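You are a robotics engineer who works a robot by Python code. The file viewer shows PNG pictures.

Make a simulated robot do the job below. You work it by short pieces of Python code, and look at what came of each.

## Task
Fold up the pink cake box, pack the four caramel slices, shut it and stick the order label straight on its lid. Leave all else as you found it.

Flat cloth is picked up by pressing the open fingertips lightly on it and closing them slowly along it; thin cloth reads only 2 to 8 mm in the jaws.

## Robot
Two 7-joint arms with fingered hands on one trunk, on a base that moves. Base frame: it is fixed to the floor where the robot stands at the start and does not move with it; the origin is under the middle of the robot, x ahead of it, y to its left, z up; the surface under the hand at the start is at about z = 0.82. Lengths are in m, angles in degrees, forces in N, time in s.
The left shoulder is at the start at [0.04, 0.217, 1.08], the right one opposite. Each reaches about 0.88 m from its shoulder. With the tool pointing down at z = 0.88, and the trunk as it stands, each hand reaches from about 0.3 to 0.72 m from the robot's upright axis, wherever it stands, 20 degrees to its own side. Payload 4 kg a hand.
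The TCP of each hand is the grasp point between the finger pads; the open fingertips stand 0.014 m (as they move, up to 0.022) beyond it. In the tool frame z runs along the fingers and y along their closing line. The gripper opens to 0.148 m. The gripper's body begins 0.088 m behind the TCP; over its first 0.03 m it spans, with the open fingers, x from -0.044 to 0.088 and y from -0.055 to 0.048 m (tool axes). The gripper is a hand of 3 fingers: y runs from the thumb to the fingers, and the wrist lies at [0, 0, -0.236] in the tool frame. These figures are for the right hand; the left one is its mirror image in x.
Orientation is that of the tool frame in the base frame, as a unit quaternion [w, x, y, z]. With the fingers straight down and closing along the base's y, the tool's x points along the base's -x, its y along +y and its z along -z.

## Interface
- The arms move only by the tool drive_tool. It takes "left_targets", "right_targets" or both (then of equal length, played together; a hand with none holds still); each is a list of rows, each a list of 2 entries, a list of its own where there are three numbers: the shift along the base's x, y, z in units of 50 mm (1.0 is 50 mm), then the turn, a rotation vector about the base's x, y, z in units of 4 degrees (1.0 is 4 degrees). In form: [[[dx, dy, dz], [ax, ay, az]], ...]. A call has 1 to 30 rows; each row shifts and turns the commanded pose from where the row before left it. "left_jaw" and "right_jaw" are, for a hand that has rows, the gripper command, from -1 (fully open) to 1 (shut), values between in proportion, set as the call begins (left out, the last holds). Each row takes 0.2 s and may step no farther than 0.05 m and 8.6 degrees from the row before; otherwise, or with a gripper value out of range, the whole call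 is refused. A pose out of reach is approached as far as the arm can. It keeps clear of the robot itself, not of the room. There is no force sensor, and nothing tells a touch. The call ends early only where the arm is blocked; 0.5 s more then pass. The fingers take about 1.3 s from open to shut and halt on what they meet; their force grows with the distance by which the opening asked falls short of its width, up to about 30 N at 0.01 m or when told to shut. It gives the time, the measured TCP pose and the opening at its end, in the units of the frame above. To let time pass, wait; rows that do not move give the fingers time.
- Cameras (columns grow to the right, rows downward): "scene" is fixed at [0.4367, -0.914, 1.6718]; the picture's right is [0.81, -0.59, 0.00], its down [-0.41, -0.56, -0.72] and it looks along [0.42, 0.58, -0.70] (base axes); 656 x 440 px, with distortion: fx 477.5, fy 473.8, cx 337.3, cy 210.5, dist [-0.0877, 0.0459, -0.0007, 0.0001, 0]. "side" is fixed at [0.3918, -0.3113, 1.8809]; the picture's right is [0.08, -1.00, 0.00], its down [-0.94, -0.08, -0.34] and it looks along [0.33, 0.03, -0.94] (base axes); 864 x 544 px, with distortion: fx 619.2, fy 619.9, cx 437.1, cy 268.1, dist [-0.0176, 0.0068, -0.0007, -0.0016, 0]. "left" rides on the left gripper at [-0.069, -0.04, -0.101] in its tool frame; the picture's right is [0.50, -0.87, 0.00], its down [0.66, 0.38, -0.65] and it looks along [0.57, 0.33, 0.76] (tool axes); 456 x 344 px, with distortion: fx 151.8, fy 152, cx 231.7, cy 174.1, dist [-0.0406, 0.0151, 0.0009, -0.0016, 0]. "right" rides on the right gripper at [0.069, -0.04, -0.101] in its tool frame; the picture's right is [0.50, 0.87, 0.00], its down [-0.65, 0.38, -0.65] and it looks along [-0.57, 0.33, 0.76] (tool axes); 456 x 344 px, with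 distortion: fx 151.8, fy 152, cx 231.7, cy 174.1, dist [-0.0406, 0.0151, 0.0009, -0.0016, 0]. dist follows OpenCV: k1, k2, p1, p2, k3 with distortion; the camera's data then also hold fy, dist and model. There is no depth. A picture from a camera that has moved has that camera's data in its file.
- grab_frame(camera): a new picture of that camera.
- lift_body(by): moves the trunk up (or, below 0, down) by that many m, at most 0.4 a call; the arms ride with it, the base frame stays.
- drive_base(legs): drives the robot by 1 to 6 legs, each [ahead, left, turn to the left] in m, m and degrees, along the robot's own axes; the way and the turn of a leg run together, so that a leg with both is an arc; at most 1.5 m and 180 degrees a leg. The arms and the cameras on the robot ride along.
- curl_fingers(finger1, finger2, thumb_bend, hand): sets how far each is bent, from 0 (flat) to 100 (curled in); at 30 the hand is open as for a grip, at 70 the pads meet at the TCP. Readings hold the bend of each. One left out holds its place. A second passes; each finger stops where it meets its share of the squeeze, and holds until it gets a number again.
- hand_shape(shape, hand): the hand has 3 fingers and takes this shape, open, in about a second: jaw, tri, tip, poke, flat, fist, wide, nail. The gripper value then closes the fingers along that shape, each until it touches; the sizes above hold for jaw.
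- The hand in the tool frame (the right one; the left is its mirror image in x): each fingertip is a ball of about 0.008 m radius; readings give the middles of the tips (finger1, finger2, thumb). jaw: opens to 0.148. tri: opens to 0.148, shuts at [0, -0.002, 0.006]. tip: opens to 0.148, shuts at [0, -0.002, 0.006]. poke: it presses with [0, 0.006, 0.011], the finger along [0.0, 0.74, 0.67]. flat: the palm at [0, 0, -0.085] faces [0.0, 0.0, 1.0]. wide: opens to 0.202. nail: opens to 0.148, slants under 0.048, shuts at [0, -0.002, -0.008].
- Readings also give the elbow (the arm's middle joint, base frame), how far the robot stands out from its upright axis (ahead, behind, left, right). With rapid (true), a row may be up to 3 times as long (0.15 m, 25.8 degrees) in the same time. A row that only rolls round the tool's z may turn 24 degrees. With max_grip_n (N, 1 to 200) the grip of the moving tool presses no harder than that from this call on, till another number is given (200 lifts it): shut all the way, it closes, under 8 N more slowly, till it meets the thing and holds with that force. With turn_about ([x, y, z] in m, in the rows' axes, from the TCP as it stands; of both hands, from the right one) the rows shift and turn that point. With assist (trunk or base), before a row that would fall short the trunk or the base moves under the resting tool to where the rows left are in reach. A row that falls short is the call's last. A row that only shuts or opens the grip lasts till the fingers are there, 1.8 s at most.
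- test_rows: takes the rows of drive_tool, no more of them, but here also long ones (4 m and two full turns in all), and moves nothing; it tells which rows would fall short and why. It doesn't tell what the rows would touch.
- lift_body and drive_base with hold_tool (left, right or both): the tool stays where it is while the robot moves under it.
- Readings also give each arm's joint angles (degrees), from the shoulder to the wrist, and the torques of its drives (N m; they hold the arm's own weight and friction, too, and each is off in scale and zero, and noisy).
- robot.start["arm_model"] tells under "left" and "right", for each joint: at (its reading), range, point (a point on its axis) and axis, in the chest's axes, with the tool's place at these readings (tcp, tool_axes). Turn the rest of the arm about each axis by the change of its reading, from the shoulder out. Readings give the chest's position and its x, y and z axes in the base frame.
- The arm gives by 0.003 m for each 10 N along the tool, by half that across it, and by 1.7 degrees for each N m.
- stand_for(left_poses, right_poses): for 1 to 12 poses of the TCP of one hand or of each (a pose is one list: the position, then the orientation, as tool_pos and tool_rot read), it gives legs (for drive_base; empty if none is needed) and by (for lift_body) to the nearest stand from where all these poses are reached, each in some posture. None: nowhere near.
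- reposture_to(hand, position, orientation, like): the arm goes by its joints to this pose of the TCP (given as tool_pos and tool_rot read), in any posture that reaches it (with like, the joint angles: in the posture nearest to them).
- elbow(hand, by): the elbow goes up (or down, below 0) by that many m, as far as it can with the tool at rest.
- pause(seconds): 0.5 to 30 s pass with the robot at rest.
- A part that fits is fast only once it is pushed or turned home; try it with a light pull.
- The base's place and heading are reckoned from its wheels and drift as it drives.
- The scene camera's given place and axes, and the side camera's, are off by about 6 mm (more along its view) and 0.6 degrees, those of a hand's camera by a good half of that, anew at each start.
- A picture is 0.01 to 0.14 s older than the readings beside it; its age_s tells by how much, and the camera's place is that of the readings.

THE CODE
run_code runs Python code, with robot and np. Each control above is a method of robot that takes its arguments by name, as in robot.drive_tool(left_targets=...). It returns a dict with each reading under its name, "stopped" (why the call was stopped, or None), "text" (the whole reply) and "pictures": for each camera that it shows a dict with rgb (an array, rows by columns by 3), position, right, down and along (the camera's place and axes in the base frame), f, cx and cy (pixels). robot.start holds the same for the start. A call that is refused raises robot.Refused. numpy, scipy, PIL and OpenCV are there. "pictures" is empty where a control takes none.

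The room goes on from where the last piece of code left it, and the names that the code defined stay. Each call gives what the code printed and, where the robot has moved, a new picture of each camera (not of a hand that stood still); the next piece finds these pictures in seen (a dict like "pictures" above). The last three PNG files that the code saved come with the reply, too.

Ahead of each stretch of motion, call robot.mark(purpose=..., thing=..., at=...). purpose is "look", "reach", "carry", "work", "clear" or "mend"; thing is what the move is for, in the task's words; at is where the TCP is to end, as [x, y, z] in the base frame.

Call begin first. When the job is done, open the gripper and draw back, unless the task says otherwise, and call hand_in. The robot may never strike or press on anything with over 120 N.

Request:
begin()

```text
The code runs in /workdir/runs/start0.
clock: 0.0
left_tool_pos: [0.539, 0.1576, 1.0239]
left_tool_rot: [-0.001, 0.0, 1.0, 0.0]
left_opening: 0.1482
left_shape: jaw
left_bend: [30.0, 30.0, 30.0]
left_fingertips: [[-0.0711, 0.0416, 0.0066], [0.071, 0.041, 0.006], [0.0003, -0.082, 0.0062]]
left_joint angles: [115.9, 27.7, -99.8, 81.4, -107.7, 118.0, -76.9]
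left_joint torques: [16.97, -0.14, 5.71, -0.45, 0.28, -0.2, -0.07]
left_elbow: [0.3449, 0.3625, 1.2238]
right_tool_pos: [0.4004, -0.2096, 1.0704]
right_tool_rot: [-0.001, 0.0, 1.0, 0.0]
right_opening: 0.1478
right_shape: jaw
right_bend: [30.0, 30.0, 30.0]
right_fingertips: [[0.0707, 0.041, 0.0059], [-0.0708, 0.0407, 0.0059], [0.0002, -0.082, 0.0064]]
right_joint angles: [113.8, 43.7, -77.4, 110.4, -117.7, 141.8, 108.3]
right_joint torques: [11.49, -2.54, 3.51, -1.13, 0.14, 0.0, 0.04]
right_elbow: [0.2991, -0.4492, 1.2024]
trunk travel left (down, up): [-0.25, 0.256]
robot x, y, heading: [-0.0026, -0.0033, 0.3]
stands out: [0.634, 0.276, 0.433, 0.518]
chest position: [0.0051, -0.0009, 1.0794]
chest axes: [[1.0, 0.0, -0.0046], [0.0, 1.0, 0.0004], [0.0046, -0.0004, 1.0]]
at 0 s; pictures: scene, right, left, side
```

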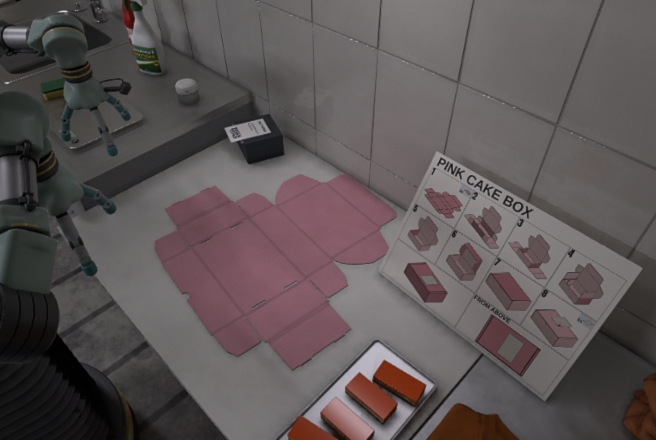

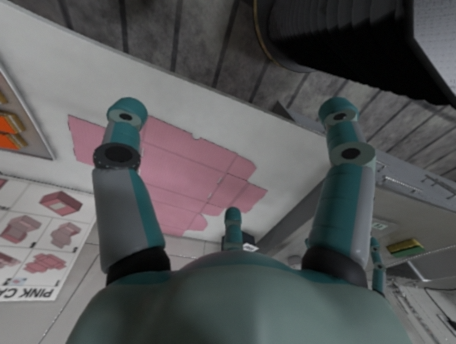

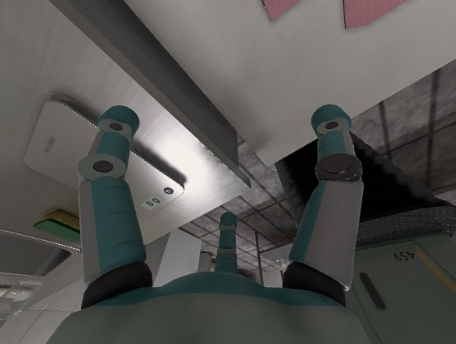

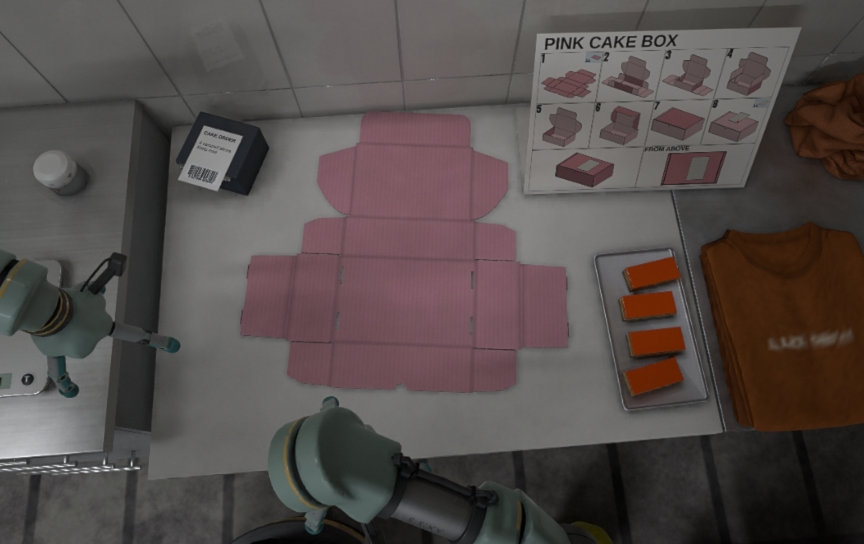

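```python
import cv2, numpy as np, json
from PIL import Image
print(robot.start.keys())
P=robot.start['pictures']
for k,v in P.items():
    print(k,{a:(b if a!='rgb' else b.shape) for a,b in v.items()})
print(robot.start['arm_model'])
def crop(img,x0,y0,x1,y1,s,name):
    im=Image.fromarray(img[y0:y1,x0:x1]).resize((int((x1-x0)*s),int((y1-y0)*s)),Image.LANCZOS); im.save(name)
crop(P['side']['rgb'],510,20,810,205,5,'a.png')
crop(P['scene']['rgb'],370,140,656,410,4.5,'b.png')
crop(P['side']['rgb'],220,95,590,410,4,'c.png')
```

```text
dict_keys(['stopped', 'text', 'clock', 'left_tool_pos', 'left_tool_rot', 'left_opening', 'left_shape', 'left_bend', 'left_fingertips', 'left_joint angles', 'left_joint torques', 'left_elbow', 'right_tool_pos', 'right_tool_rot', 'right_opening', 'right_shape', 'right_bend', 'right_fingertips', 'right_joint angles', 'right_joint torques', 'right_elbow', 'trunk travel left (down, up)', 'robot x, y, heading', 'stands out', 'chest position', 'chest axes', 'pictures', 'arm_model'])
scene {'position': array([ 0.4367, -0.914 ,  1.6718]), 'right': array([ 0.8052, -0.593 ,  0.    ]), 'down': array([-0.4139, -0.562 , -0.7161]), 'along': array([ 0.4246,  0.5767, -0.698 ]), 'f': 477.5, 'cx': 337.3, 'cy': 210.5, 'fy': 473.8, 'dist': array([-0.0877,  0.0459, -0.0007,  0.0001,  0.    ]), 'model': 'radial', 'age_s': 0.051, 'rgb': (440, 656, 3)}
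right {'position': array([ 0.3336, -0.2472,  1.1694]), 'right': array([-0.5011,  0.8654,  0.0009]), 'down': array([0.6555, 0.379 , 0.6532]), 'along': array([ 0.565 ,  0.3279, -0.7572]), 'f': 151.8, 'cx': 231.7, 'cy': 174.1, 'fy': 152.0, 'dist': array([-0.0406,  0.0151,  0.0009, -0.0016,  0.    ]), 'model': 'radial', 'age_s': 0.052, 'rgb': (344, 456, 3)}
left {'position': array([0.6089, 0.1169, 1.1253]), 'right': array([-4.986e-01, -8.668e-01, -6.000e-04]), 'down': array([-0.6556,  0.3768,  0.6544]), 'along': array([-0.567 ,  0.3267, -0.7562]), 'f': 151.8, 'cx': 231.7, 'cy': 174.1, 'fy': 152.0, 'dist': array([-0.0406,  0.0151,  0.0009, -0.0016,  0.    ]), 'model': 'radial', 'age_s': 0.049, 'rgb': (344, 456, 3)}
side {'position': array([ 0.3918, -0.3113,  1.8809]), 'right': array([ 0.0843, -0.9964,  0.    ]), 'down': array([-0.9388, -0.0794, -0.3353]), 'along': array([ 0.3341,  0.0283, -0.9421]), 'f': 619.2, 'cx': 437.1, 'cy': 268.1, 'fy': 619.9, 'dist': array([-0.0176,  0.0068, -0.0007, -0.0016,  0.    ]), 'model': 'radial', 'age_s': 0.086, 'rgb': (544, 864, 3)}
{'left': {'at': [115.94, 27.69, -99.84, 81.36, -107.74, 118.02, -76.92], 'range': [[-66.0, 170.0], [-23.0, 147.0], [-147.0, 147.0], [2.0, 144.0], [-164.0, 164.0], [-164.0, 164.0], [-172.0, 172.0]], 'point': [[0.035, 0.1468, 0.0009], [0.035, 0.217, 0.0009], [0.1221, 0.2679, 0.0437], [0.3398, 0.3606, 0.1451], [0.4146, 0.3079, 0.1661], [0.5279, 0.1582, 0.1863], [0.5284, 0.1581, 0.1313]], 'axis': [[0.0, -1.0, 0.0004], [-0.4416, 0.0004, 0.8972], [-0.7944, -0.4649, -0.3908], [0.3638, 0.1509, -0.9192], [-0.6002, 0.7926, -0.1074], [0.1913, 0.8438, 0.5014], [-0.0083, 0.0004, 1.0]], 'slides': [False, False, False, False, False, False, False], 'tcp': [0.5299, 0.1581, -0.0493], 'tool_axes': [[-1.0, -0.0008, -0.0083], [-0.0007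, 1.0, -0.0004], [0.0083, -0.0004, -1.0]]}, 'right': {'at': [113.79, 43.7, -77.41, 110.44, -117.72, 141.76, 108.29], 'range': [[-66.0, 170.0], [-23.0, 147.0], [-147.0, 147.0], [2.0, 144.0], [-164.0, 164.0], [-164.0, 164.0], [-172.0, 172.0]], 'point': [[0.035, -0.146, 0.001], [0.035, -0.2161, 0.0011], [0.1074, -0.2918, 0.0334], [0.292, -0.4472, 0.123], [0.3395, -0.379, 0.1666], [0.3892, -0.2086, 0.2309], [0.3897, -0.2086, 0.1759]], 'axis': [[0.0, -1.0, 0.0004], [0.4075, -0.0004, -0.9132], [0.6602, -0.6908, 0.2949], [-0.5352, -0.1572, 0.8299], [0.2632, 0.9026, 0.3407], [-0.2679, 0.822, -0.5025], [0.0081, -0.0002, -1.0]], 'slides': [False, False, False, False, False, False, False], 'tcp': [0.3911, -0.2086, -0.0047], 'tool_axes': [[-1.0, -0.0002, -0.0081], [-0.0002, 1.0, -0.0002], [0.0081, -0.0002, -1.0]]}}
at 0 s; pictures: a.png, b.png, c.png
```

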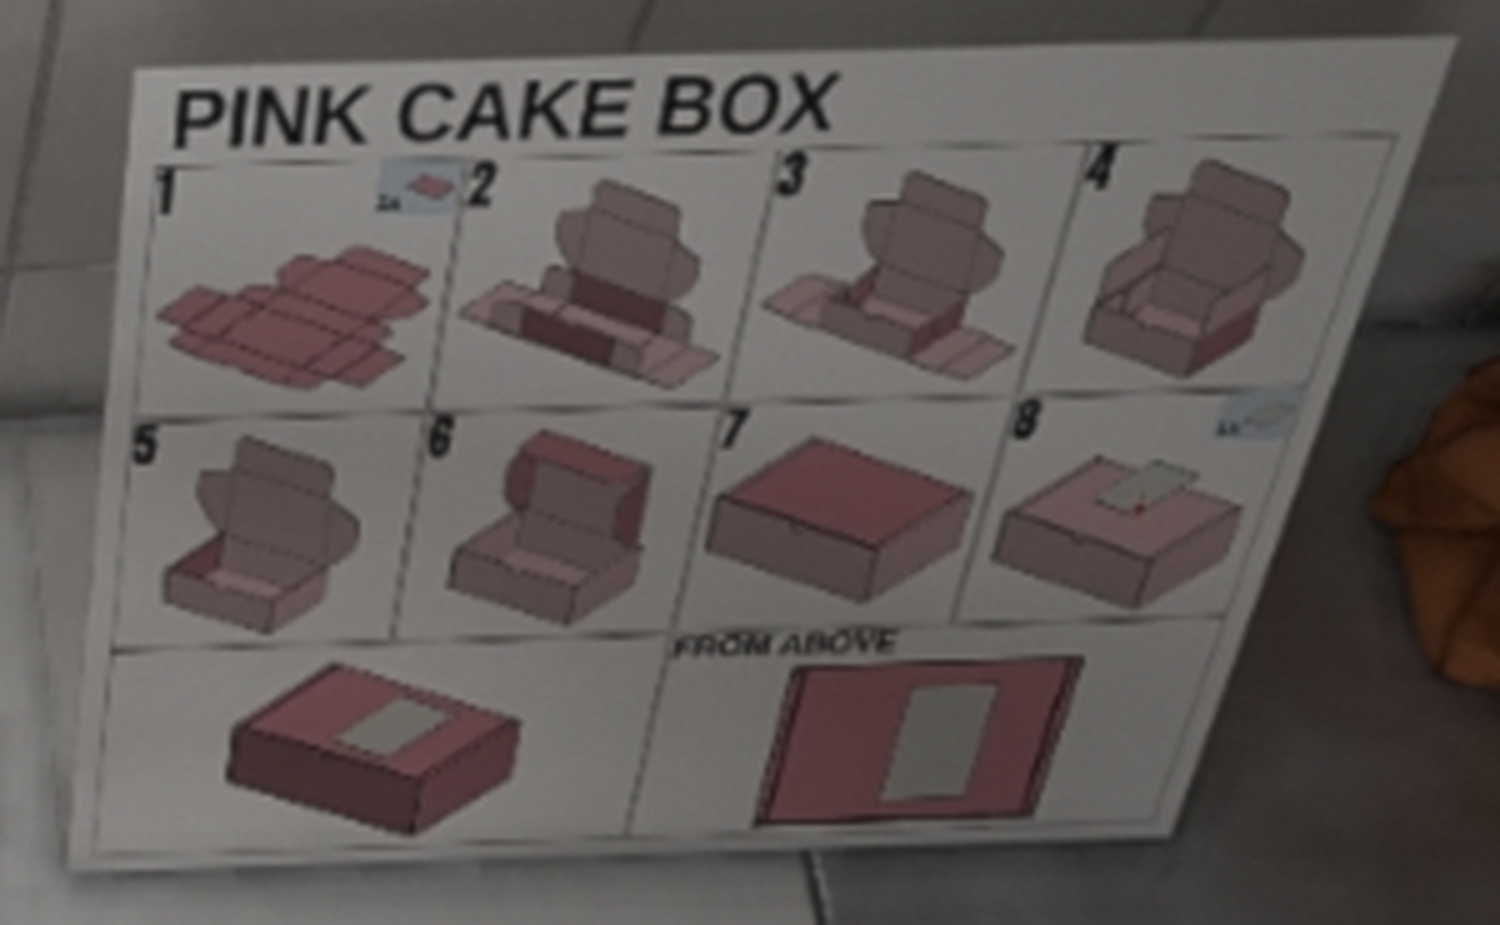

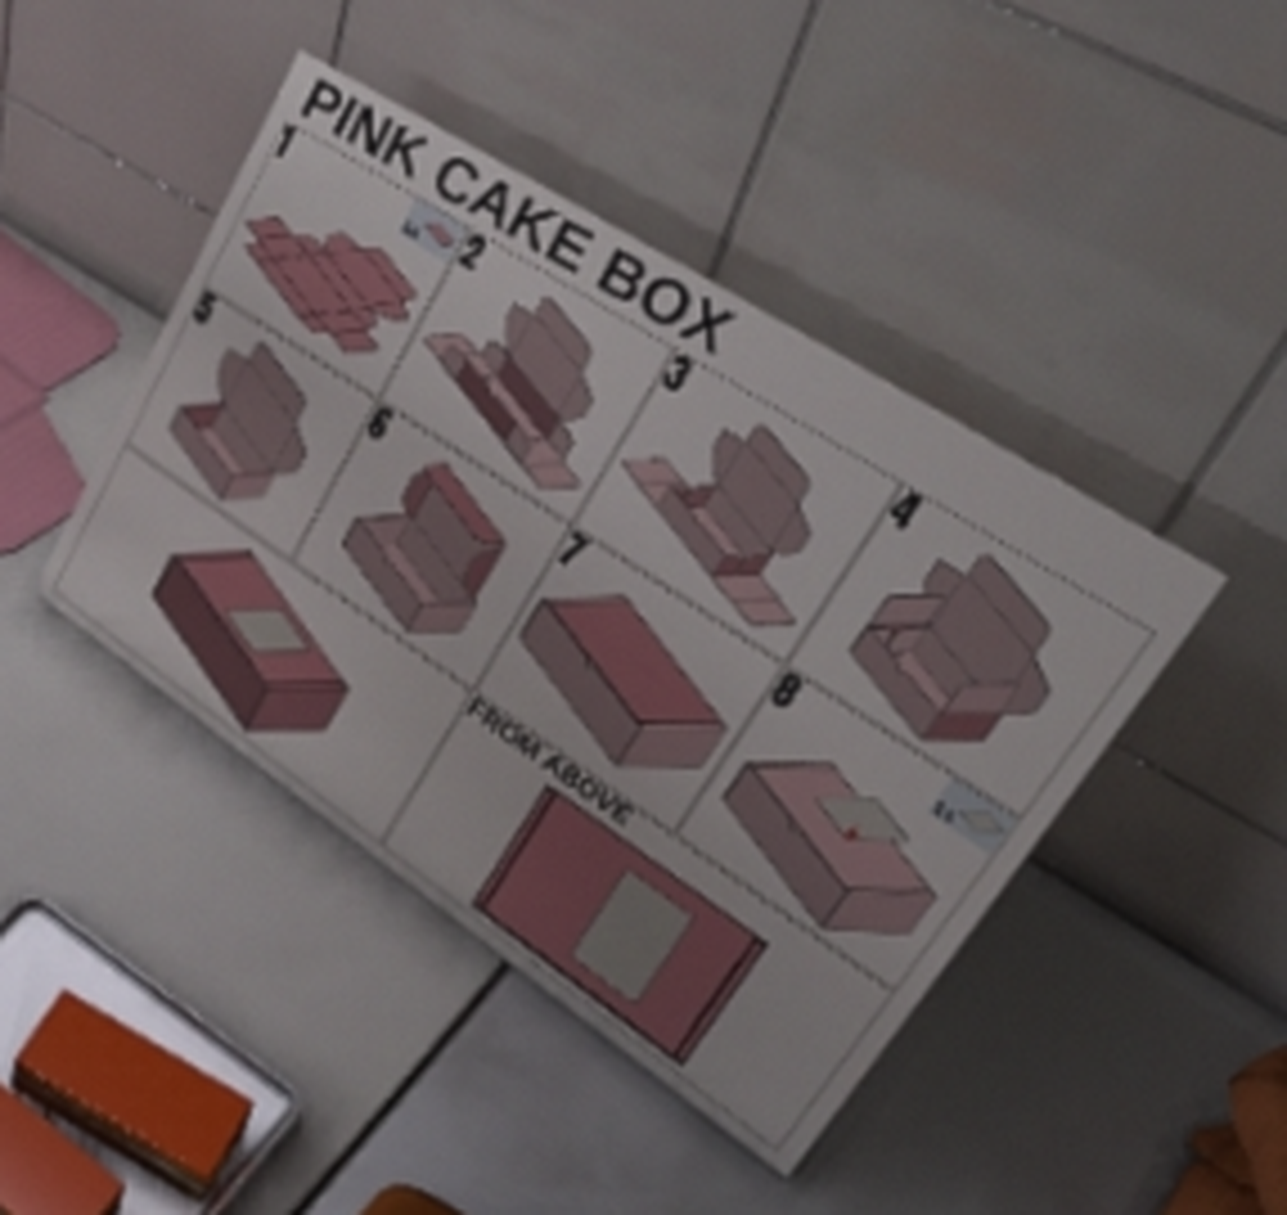

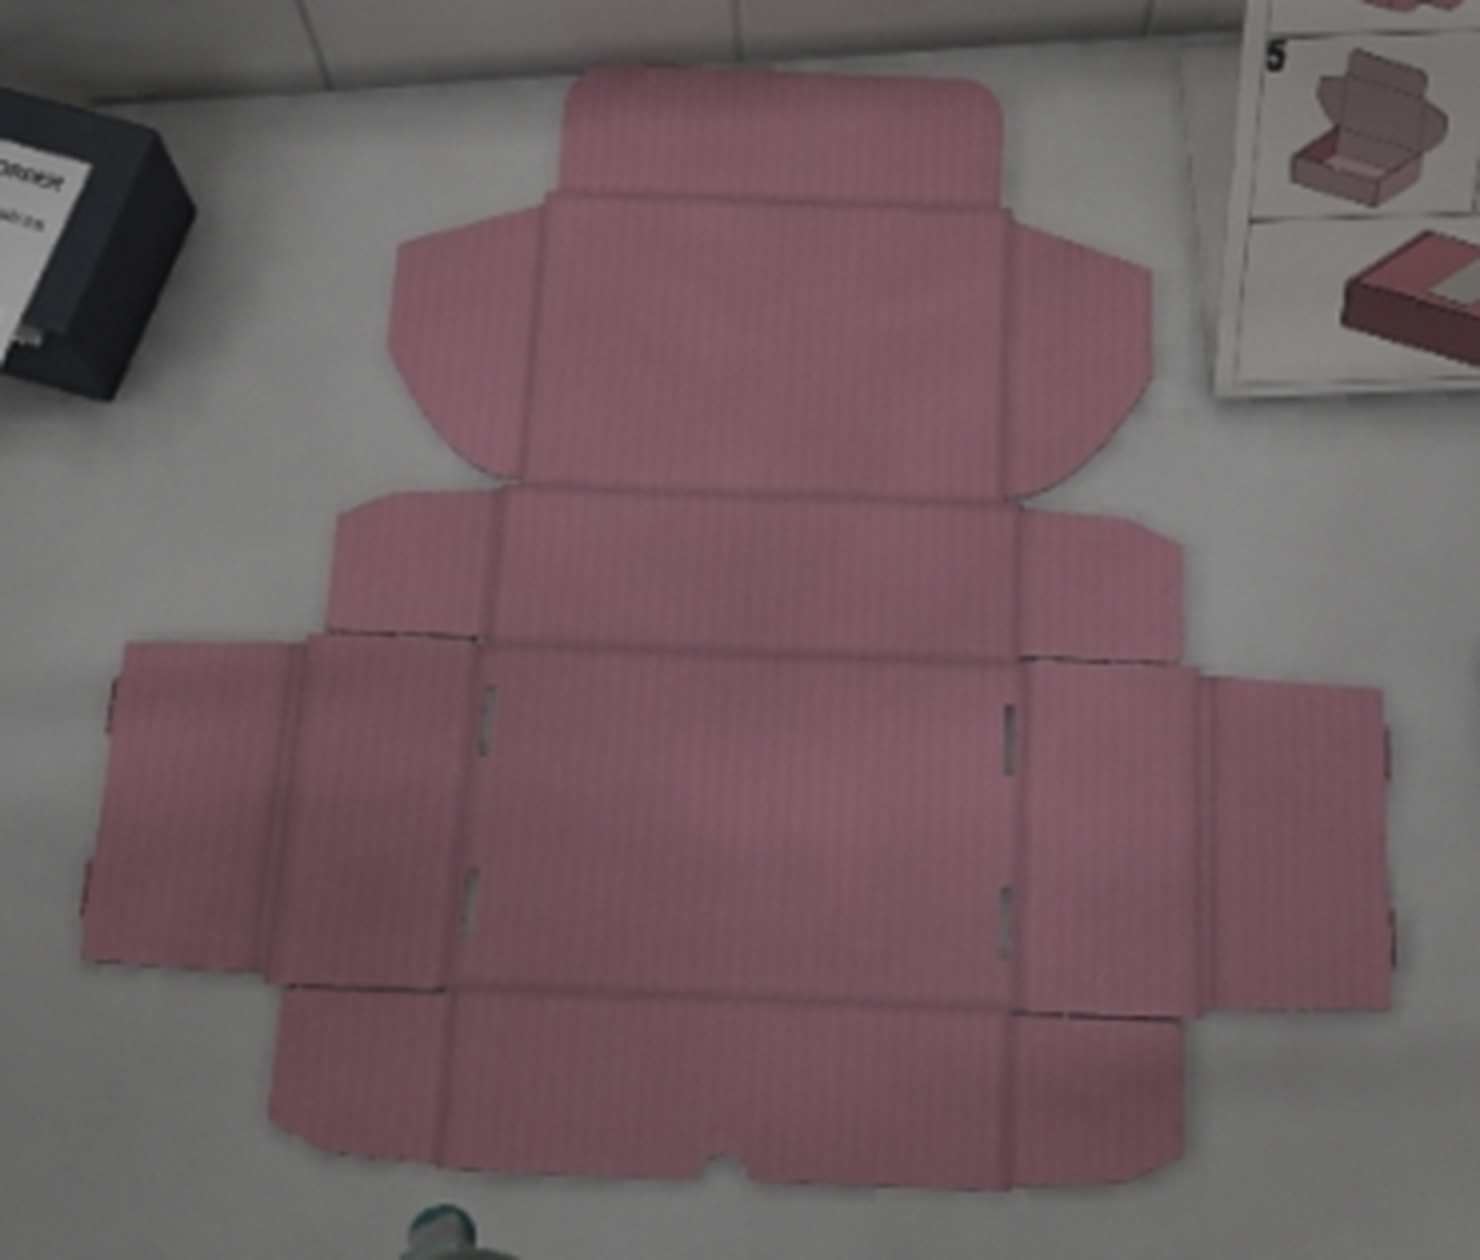

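```python
def KD(c):
    return np.array([[c['f'],0,c['cx']],[0,c['fy'],c['cy']],[0,0,1.]]), np.array(c['dist'],float)
def Rm(c): return np.array([c['right'],c['down'],c['along']],float)
def ray(c,uv):
    K,D=KD(c); p=cv2.undistortPointsIter(np.array([[uv]],float),K,D,None,None,(3,50,1e-9))[0,0]
    d=Rm(c).T@np.array([p[0],p[1],1]); return np.array(c['position'],float), d/np.linalg.norm(d)
def onz(c,uv,z):
    o,d=ray(c,uv); return o+d*(z-o[2])/d[2]
def proj(c,X):
    X=np.atleast_2d(np.array(X,float)); K,D=KD(c)
    Xc=(X-c['position'])@Rm(c).T
    return cv2.projectPoints(Xc,np.zeros(3),np.zeros(3),K,D)[0][:,0]
def tri(*obs):
    A=np.zeros((3,3));b=np.zeros(3);rs=[ray(c,uv) for c,uv in obs]
    for o,d in rs:
        M=np.eye(3)-np.outer(d,d);A+=M;b+=M@o
    X=np.linalg.solve(A,b)
    return X,[np.linalg.norm(np.cross(X-o,d)) for o,d in rs]
def crop(img,x0,y0,x1,y1,s,name,gain=1.0):
    a=np.clip(img[y0:y1,x0:x1].astype(float)*gain,0,255).astype(np.uint8)
    im=Image.fromarray(a).resize((int((x1-x0)*s),int((y1-y0)*s)),Image.BICUBIC); im.save(name)
crop(P['scene']['rgb'],140,160,410,385,5,'a.png',1.5)
crop(P['side']['rgb'],160,100,290,210,8,'b.png',1.5)
crop(P['scene']['rgb'],210,105,300,175,12,'c.png',1.5)
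```

```text
at 0 s; pictures: a.png, b.png, c.png
```

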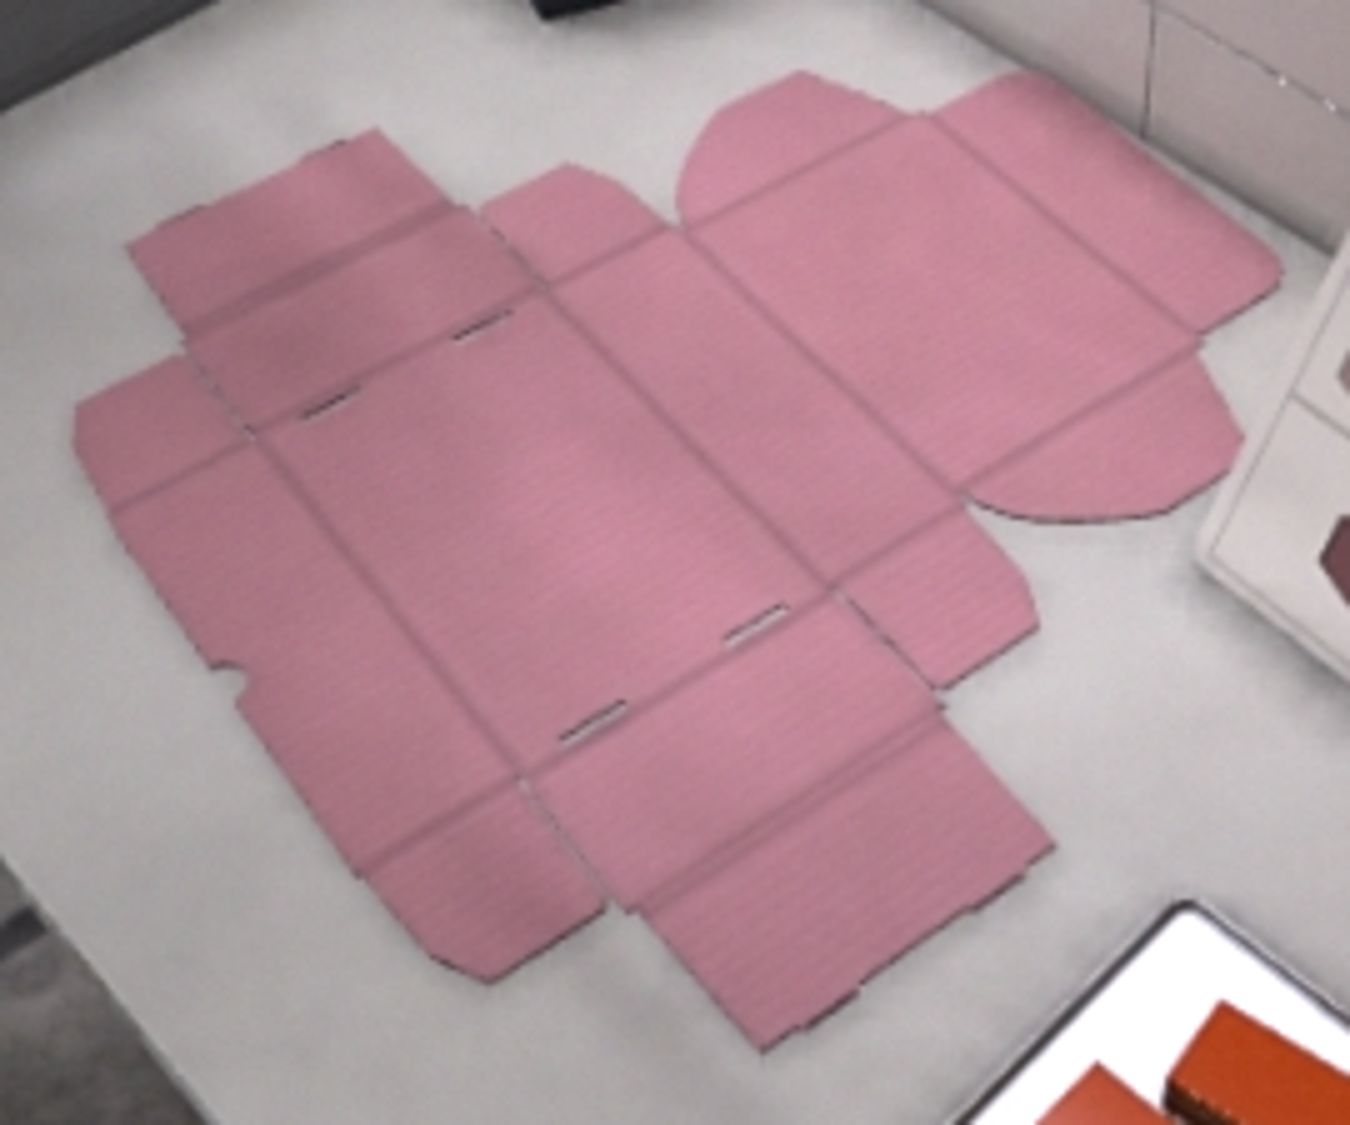

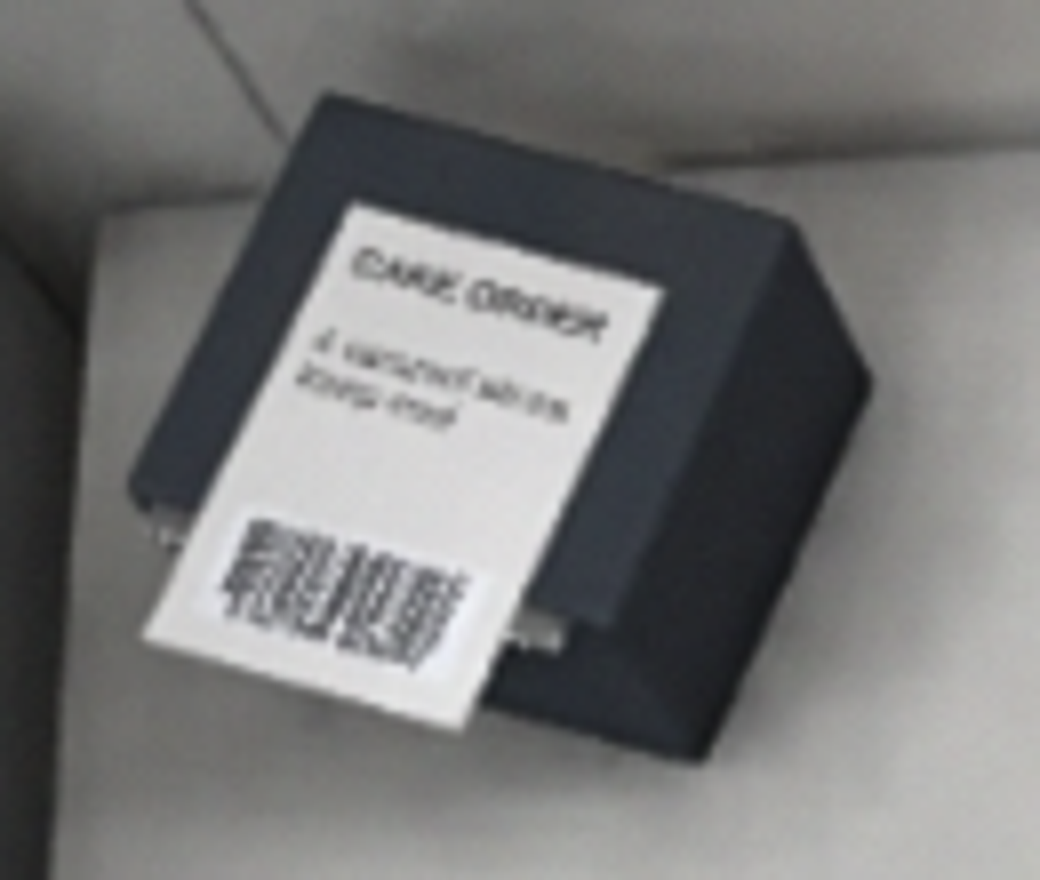

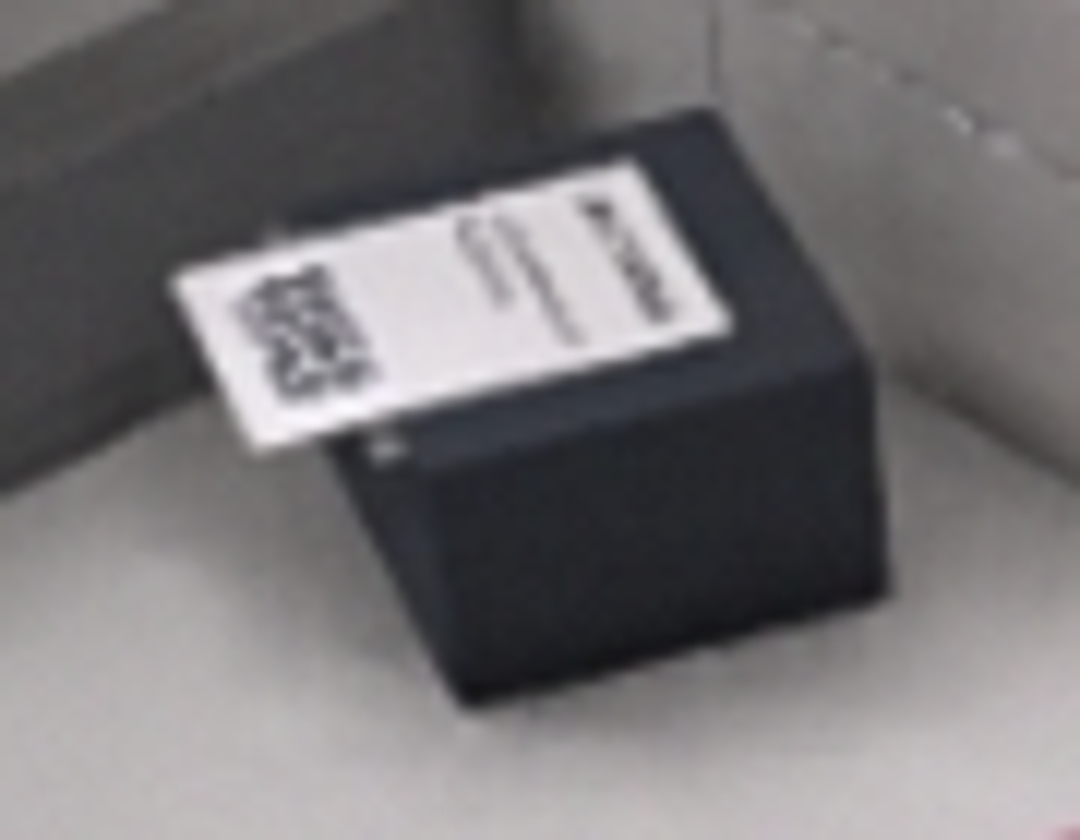

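```python
def uc(x,y,x0,y0,s): return (x0+(x+.5)/s-.5, y0+(y+.5)/s-.5)
S=P['side'];C=P['scene']
sd=lambda x,y:uc(x,y,220,95,4); sc=lambda x,y:uc(x,y,140,160,5)
pts={
'baseFL':((447,990),(255,435)),'baseFR':((1013,1012),(523,778)),'baseBL':((481,643),(543,288)),'baseBR':((1020,660),(835,587)),
'LinF':((82,960),(125,245)),'LinB':((126,643),(376,128)),'RinF':((1390,1009),(763,1052)),'RinB':((1382,690),(1056,847)),
'LoF':((266,982),(182,345)),'LoB':((310,634),(470,207)),'RoF':((1200,1017),(628,912)),'RoB':((1199,668),(945,707)),
'frontR':((1010,1190),(358,877)),'frontL':((440,1164),(112,515)),
'lidBL':((520,484),(680,230)),'lidBR':((1008,501),(966,497)),'lidTL':((548,191),(922,112)),'lidTR':((1012,210),(1203,342)),
'flapL':((398,245),(802,70)),'flapR':((1152,271),(1245,437)),
'earFR':((1184,1152),(490,984)),'earFL':((270,1115),(77,405)),'earBR':((1184,546),(1040,627)),'earBL':((338,516),(568,163)),
'slot1':((489,720),(482,327)),'slot2':((470,905),(331,404)),'slot3':((1009,740),(756,624)),'slot4':((1006,923),(594,722)),
}
W={}
for k,(a,b) in pts.items():
    X,e=tri((S,sd(*a)),(C,sc(*b)));W[k]=X
    print(k,X.round(4),np.round(e,4),onz(S,sd(*a),.822).round(4),onz(C,sc(*b),.822).round(4))
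sd2=lambda x,y:uc(x,y,160,100,8); sc2=lambda x,y:uc(x,y,210,105,12)
lab={'TL':((352,203),(635,157)),'TR':((664,290),(735,326)),'BL':((142,637),(170,278)),'BR':((465,730),(255,448)),'dTL':((328,92),(712,105)),'dTR':((795,220),(868,362)),'dBR':((615,625),(425,472)),'dfoot':((705,765),(465,712)),'dfoot2':((875,382),(892,595))}
for k,(a,b) in lab.items():
    X,e=tri((S,sd2(*a)),(C,sc2(*b)));print(k,X.round(4),np.round(e,4))
print(robot.start['text'])
```

```text
baseFL [ 0.6055 -0.1095  0.8292] [0.0084 0.0084] [ 0.6155 -0.1076  0.822 ] [ 0.5983 -0.1046  0.822 ]
baseFR [ 0.6166 -0.3537  0.8281] [0.0084 0.0084] [ 0.6266 -0.3538  0.822 ] [ 0.6093 -0.3511  0.822 ]
baseBL [ 0.7651 -0.1021  0.8287] [0.0088 0.0088] [ 0.7769 -0.1003  0.822 ] [ 0.7583 -0.0984  0.822 ]
baseBR [ 0.7782 -0.3458  0.8276] [0.0085 0.0085] [ 0.7894 -0.3463  0.822 ] [ 0.7713 -0.3439  0.822 ]
LinF [0.6043 0.0489 0.8327] [0.0084 0.0084] [0.6152 0.0534 0.822 ] [0.5978 0.0588 0.822 ]
LinB [0.7505 0.0572 0.8316] [0.0088 0.0088] [0.7632 0.0614 0.822 ] [0.7447 0.065  0.822 ]
RinF [ 0.6314 -0.5162  0.8267] [0.0088 0.0088] [ 0.6416 -0.5172  0.822 ] [ 0.6233 -0.5151  0.822 ]
RinB [ 0.7773 -0.5098  0.8263] [0.0093 0.0093] [ 0.7888 -0.5114  0.822 ] [ 0.769  -0.5091  0.822 ]
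LoF [ 0.6018 -0.0308  0.8276] [0.0092 0.0092] [ 0.6124 -0.0285  0.822 ] [ 0.5935 -0.0272  0.822 ]
LoB [ 0.7643 -0.0234  0.8258] [0.0085 0.0085] [ 0.7746 -0.0217  0.822 ] [ 0.7566 -0.0223  0.822 ]
RoF [ 0.6205 -0.4342  0.8282] [0.009 0.009] [ 0.6312 -0.4349  0.822 ] [ 0.6126 -0.432   0.822 ]
RoB [ 0.7809 -0.4269  0.8266] [0.0091 0.0091] [ 0.7924 -0.4279  0.822 ] [ 0.773  -0.4258  0.822 ]
frontR [ 0.5398 -0.3577  0.8298] [0.009 0.009] [ 0.55   -0.3576  0.822 ] [ 0.5316 -0.3538  0.822 ]
frontL [ 0.5309 -0.1174  0.8299] [0.0085 0.0085] [ 0.5406 -0.1152  0.822 ] [ 0.5232 -0.1115  0.822 ]
lidBL [ 0.8417 -0.1102  0.8333] [0.0097 0.0097] [ 0.8573 -0.1077  0.822 ] [ 0.8362 -0.1028  0.822 ]
lidBR [ 0.8579 -0.3352  0.8237] [0.0084 0.0084] [ 0.8679 -0.3357  0.822 ] [ 0.8494 -0.336   0.822 ]
lidTL [ 0.9988 -0.1021  0.828 ] [0.01 0.01] [ 1.014  -0.1007  0.822 ] [ 0.9909 -0.1004  0.822 ]
lidTR [ 1.0081 -0.3266  0.8287] [0.0091 0.0091] [ 1.0226 -0.3276  0.822 ] [ 1.0017 -0.3245  0.822 ]
flapL [ 0.9646 -0.0341  0.8281] [0.0089 0.0089] [ 0.9781 -0.032   0.822 ] [ 0.958  -0.0315  0.822 ]
flapR [ 0.9745 -0.3947  0.8415] [0.008 0.008] [ 0.9948 -0.3972  0.822 ] [ 0.9774 -0.3843  0.822 ]
earFR [ 0.5613 -0.4301  0.828 ] [0.0097 0.0097] [ 0.5722 -0.4305  0.822 ] [ 0.5524 -0.4281  0.822 ]
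earFL [ 0.5439 -0.0431  0.8319] [0.0095 0.0095] [ 0.555  -0.0397  0.822 ] [ 0.5356 -0.0349  0.822 ]
earBR [ 0.8394 -0.4173  0.8275] [0.0095 0.0095] [ 0.8521 -0.4186  0.822 ] [ 0.8315 -0.4159  0.822 ]
earBL [ 0.8208 -0.0283  0.8306] [0.0088 0.0088] [ 0.8339 -0.0254  0.822 ] [ 0.815  -0.0225  0.822 ]
slot1 [ 0.727  -0.1114  0.832 ] [0.0095 0.0095] [ 0.7403 -0.109   0.822 ] [ 0.7204 -0.1047  0.822 ]
slot2 [ 0.6432 -0.1146  0.8314] [0.0085 0.0085] [ 0.6542 -0.1123  0.822 ] [ 0.6367 -0.1078  0.822 ]
slot3 [ 0.7387 -0.3434  0.8291] [0.009 0.009] [ 0.7506 -0.3439  0.822 ] [ 0.7317 -0.3405  0.822 ]
slot4 [ 0.6547 -0.3479  0.8304] [0.0088 0.0088] [ 0.666  -0.3481  0.822 ] [ 0.6476 -0.3439  0.822 ]
TL [0.9676 0.1638 0.9065] [0.0081 0.0081]
TR [0.9519 0.0896 0.9048] [0.0083 0.0083]
BL [0.8552 0.1875 0.9047] [0.009 0.009]
BR [0.8387 0.1115 0.9059] [0.0085 0.0085]
dTL [0.9968 0.1766 0.9042] [0.0088 0.0088]
dTR [0.9737 0.065  0.9003] [0.0095 0.0095]
dBR [0.8681 0.0853 0.902 ] [0.009 0.009]
dfoot [0.8688 0.086  0.8311] [0.0091 0.0091]
dfoot2 [0.9731 0.064  0.8317] [0.0088 0.0088]
clock: 0.0
left_tool_pos: [0.539, 0.1576, 1.0239]
left_tool_rot: [-0.001, 0.0, 1.0, 0.0]
left_opening: 0.1482
left_shape: jaw
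left_bend: [30.0, 30.0, 30.0]
left_fingertips: [[-0.0711, 0.0416, 0.0066], [0.071, 0.041, 0.006], [0.0003, -0.082, 0.0062]]
left_joint angles: [115.9, 27.7, -99.8, 81.4, -107.7, 118.0, -76.9]
left_joint torques: [16.97, -0.14, 5.71, -0.45, 0.28, -0.2, -0.07]
left_elbow: [0.3449, 0.3625, 1.2238]
right_tool_pos: [0.4004, -0.2096, 1.0704]
right_tool_rot: [-0.001, 0.0, 1.0, 0.0]
right_opening: 0.1478
right_shape: jaw
right_bend: [30.0, 30.0, 30.0]
right_fingertips: [[0.0707, 0.041, 0.0059], [-0.0708, 0.0407, 0.0059], [0.0002, -0.082, 0.0064]]
right_joint angles: [113.8, 43.7, -77.4, 110.4, -117.7, 141.8, 108.3]
right_joint torques: [11.49, -2.54, 3.51, -1.13, 0.14, 0.0, 0.04]
right_elbow: [0.2991, -0.4492, 1.2024]
trunk travel left (down, up): [-0.25, 0.256]
robot x, y, heading: [-0.0026, -0.0033, 0.3]
stands out: [0.634, 0.276, 0.433, 0.518]
chest position: [0.0051, -0.0009, 1.0794]
chest axes: [[1.0, 0.0, -0.0046], [0.0, 1.0, 0.0004], [0.0046, -0.0004, 1.0]]
at 0 s; pictures: none, as the robot has not moved
```

```python
from scipy.spatial.transform import Rotation as Rot
def q2R(q): return Rot.from_quat([q[1],q[2],q[3],q[0]]).as_matrix()
def tips(st,h):
    return np.array(st[h+'_tool_pos'])+np.array(st[h+'_fingertips'])@q2R(st[h+'_tool_rot']).T
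def marked(c,Xs,box,s,name,gain=1.5,lines=None):
    x0,y0,x1,y1=box
    a=np.clip(c['rgb'][y0:y1,x0:x1].astype(float)*gain,0,255).astype(np.uint8)
    a=cv2.resize(a,None,fx=s,fy=s,interpolation=cv2.INTER_CUBIC)
    f=lambda p:(int(round((p[0]-x0+.5)*s-.5)),int(round((p[1]-y0+.5)*s-.5)))
    if Xs is not None and len(Xs):
        for p in proj(c,Xs): cv2.circle(a,f(p),3,(255,255,0),-1)
    if lines:
        for L in lines:
            L=np.array(L); pts=np.concatenate([np.linspace(L[i],L[i+1],8) for i in range(len(L)-1)])
            cv2.polylines(a,[np.array([f(p) for p in proj(c,pts)],np.int32)],False,(0,255,0),1,cv2.LINE_AA)
    if name: Image.fromarray(a).save(name)
    return a
T=np.vstack([tips(robot.start,'left'),tips(robot.start,'right')])
print(T, proj(S,T),proj(C,T))
marked(C,T,(20,40,160,290),6,'a.png',2)
marked(S,T,(0,240,460,544),3.4,'b.png',2)
marked(P['right'],T[3:],(0,0,456,344),3.3,'c.png',1.5)
```

```text
[[ 0.61008666  0.1992      1.01715781]
 [ 0.46798814  0.1986      1.01804201]
 [ 0.5386876   0.0756      1.01770061]
 [ 0.32968834 -0.1686      1.06464141]
 [ 0.47118806 -0.1689      1.06435841]
 [ 0.4001872  -0.2916      1.06400041]] [[100.92178082 298.25338116]
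 [ 74.01621374 396.27133835]
 [172.88068896 353.59514226]
 [315.96604679 531.3169091 ]
 [332.47937095 413.55791097]
 [421.8614801  479.6433285 ]] [[129.13213536 119.70502616]
 [ 71.44141047 139.67822034]
 [116.27846436 153.94478595]
 [ 34.50136197 244.5820695 ]
 [113.63358864 211.47949017]
 [ 94.82173726 271.13079163]]
at 0 s; pictures: a.png, b.png, c.png
```

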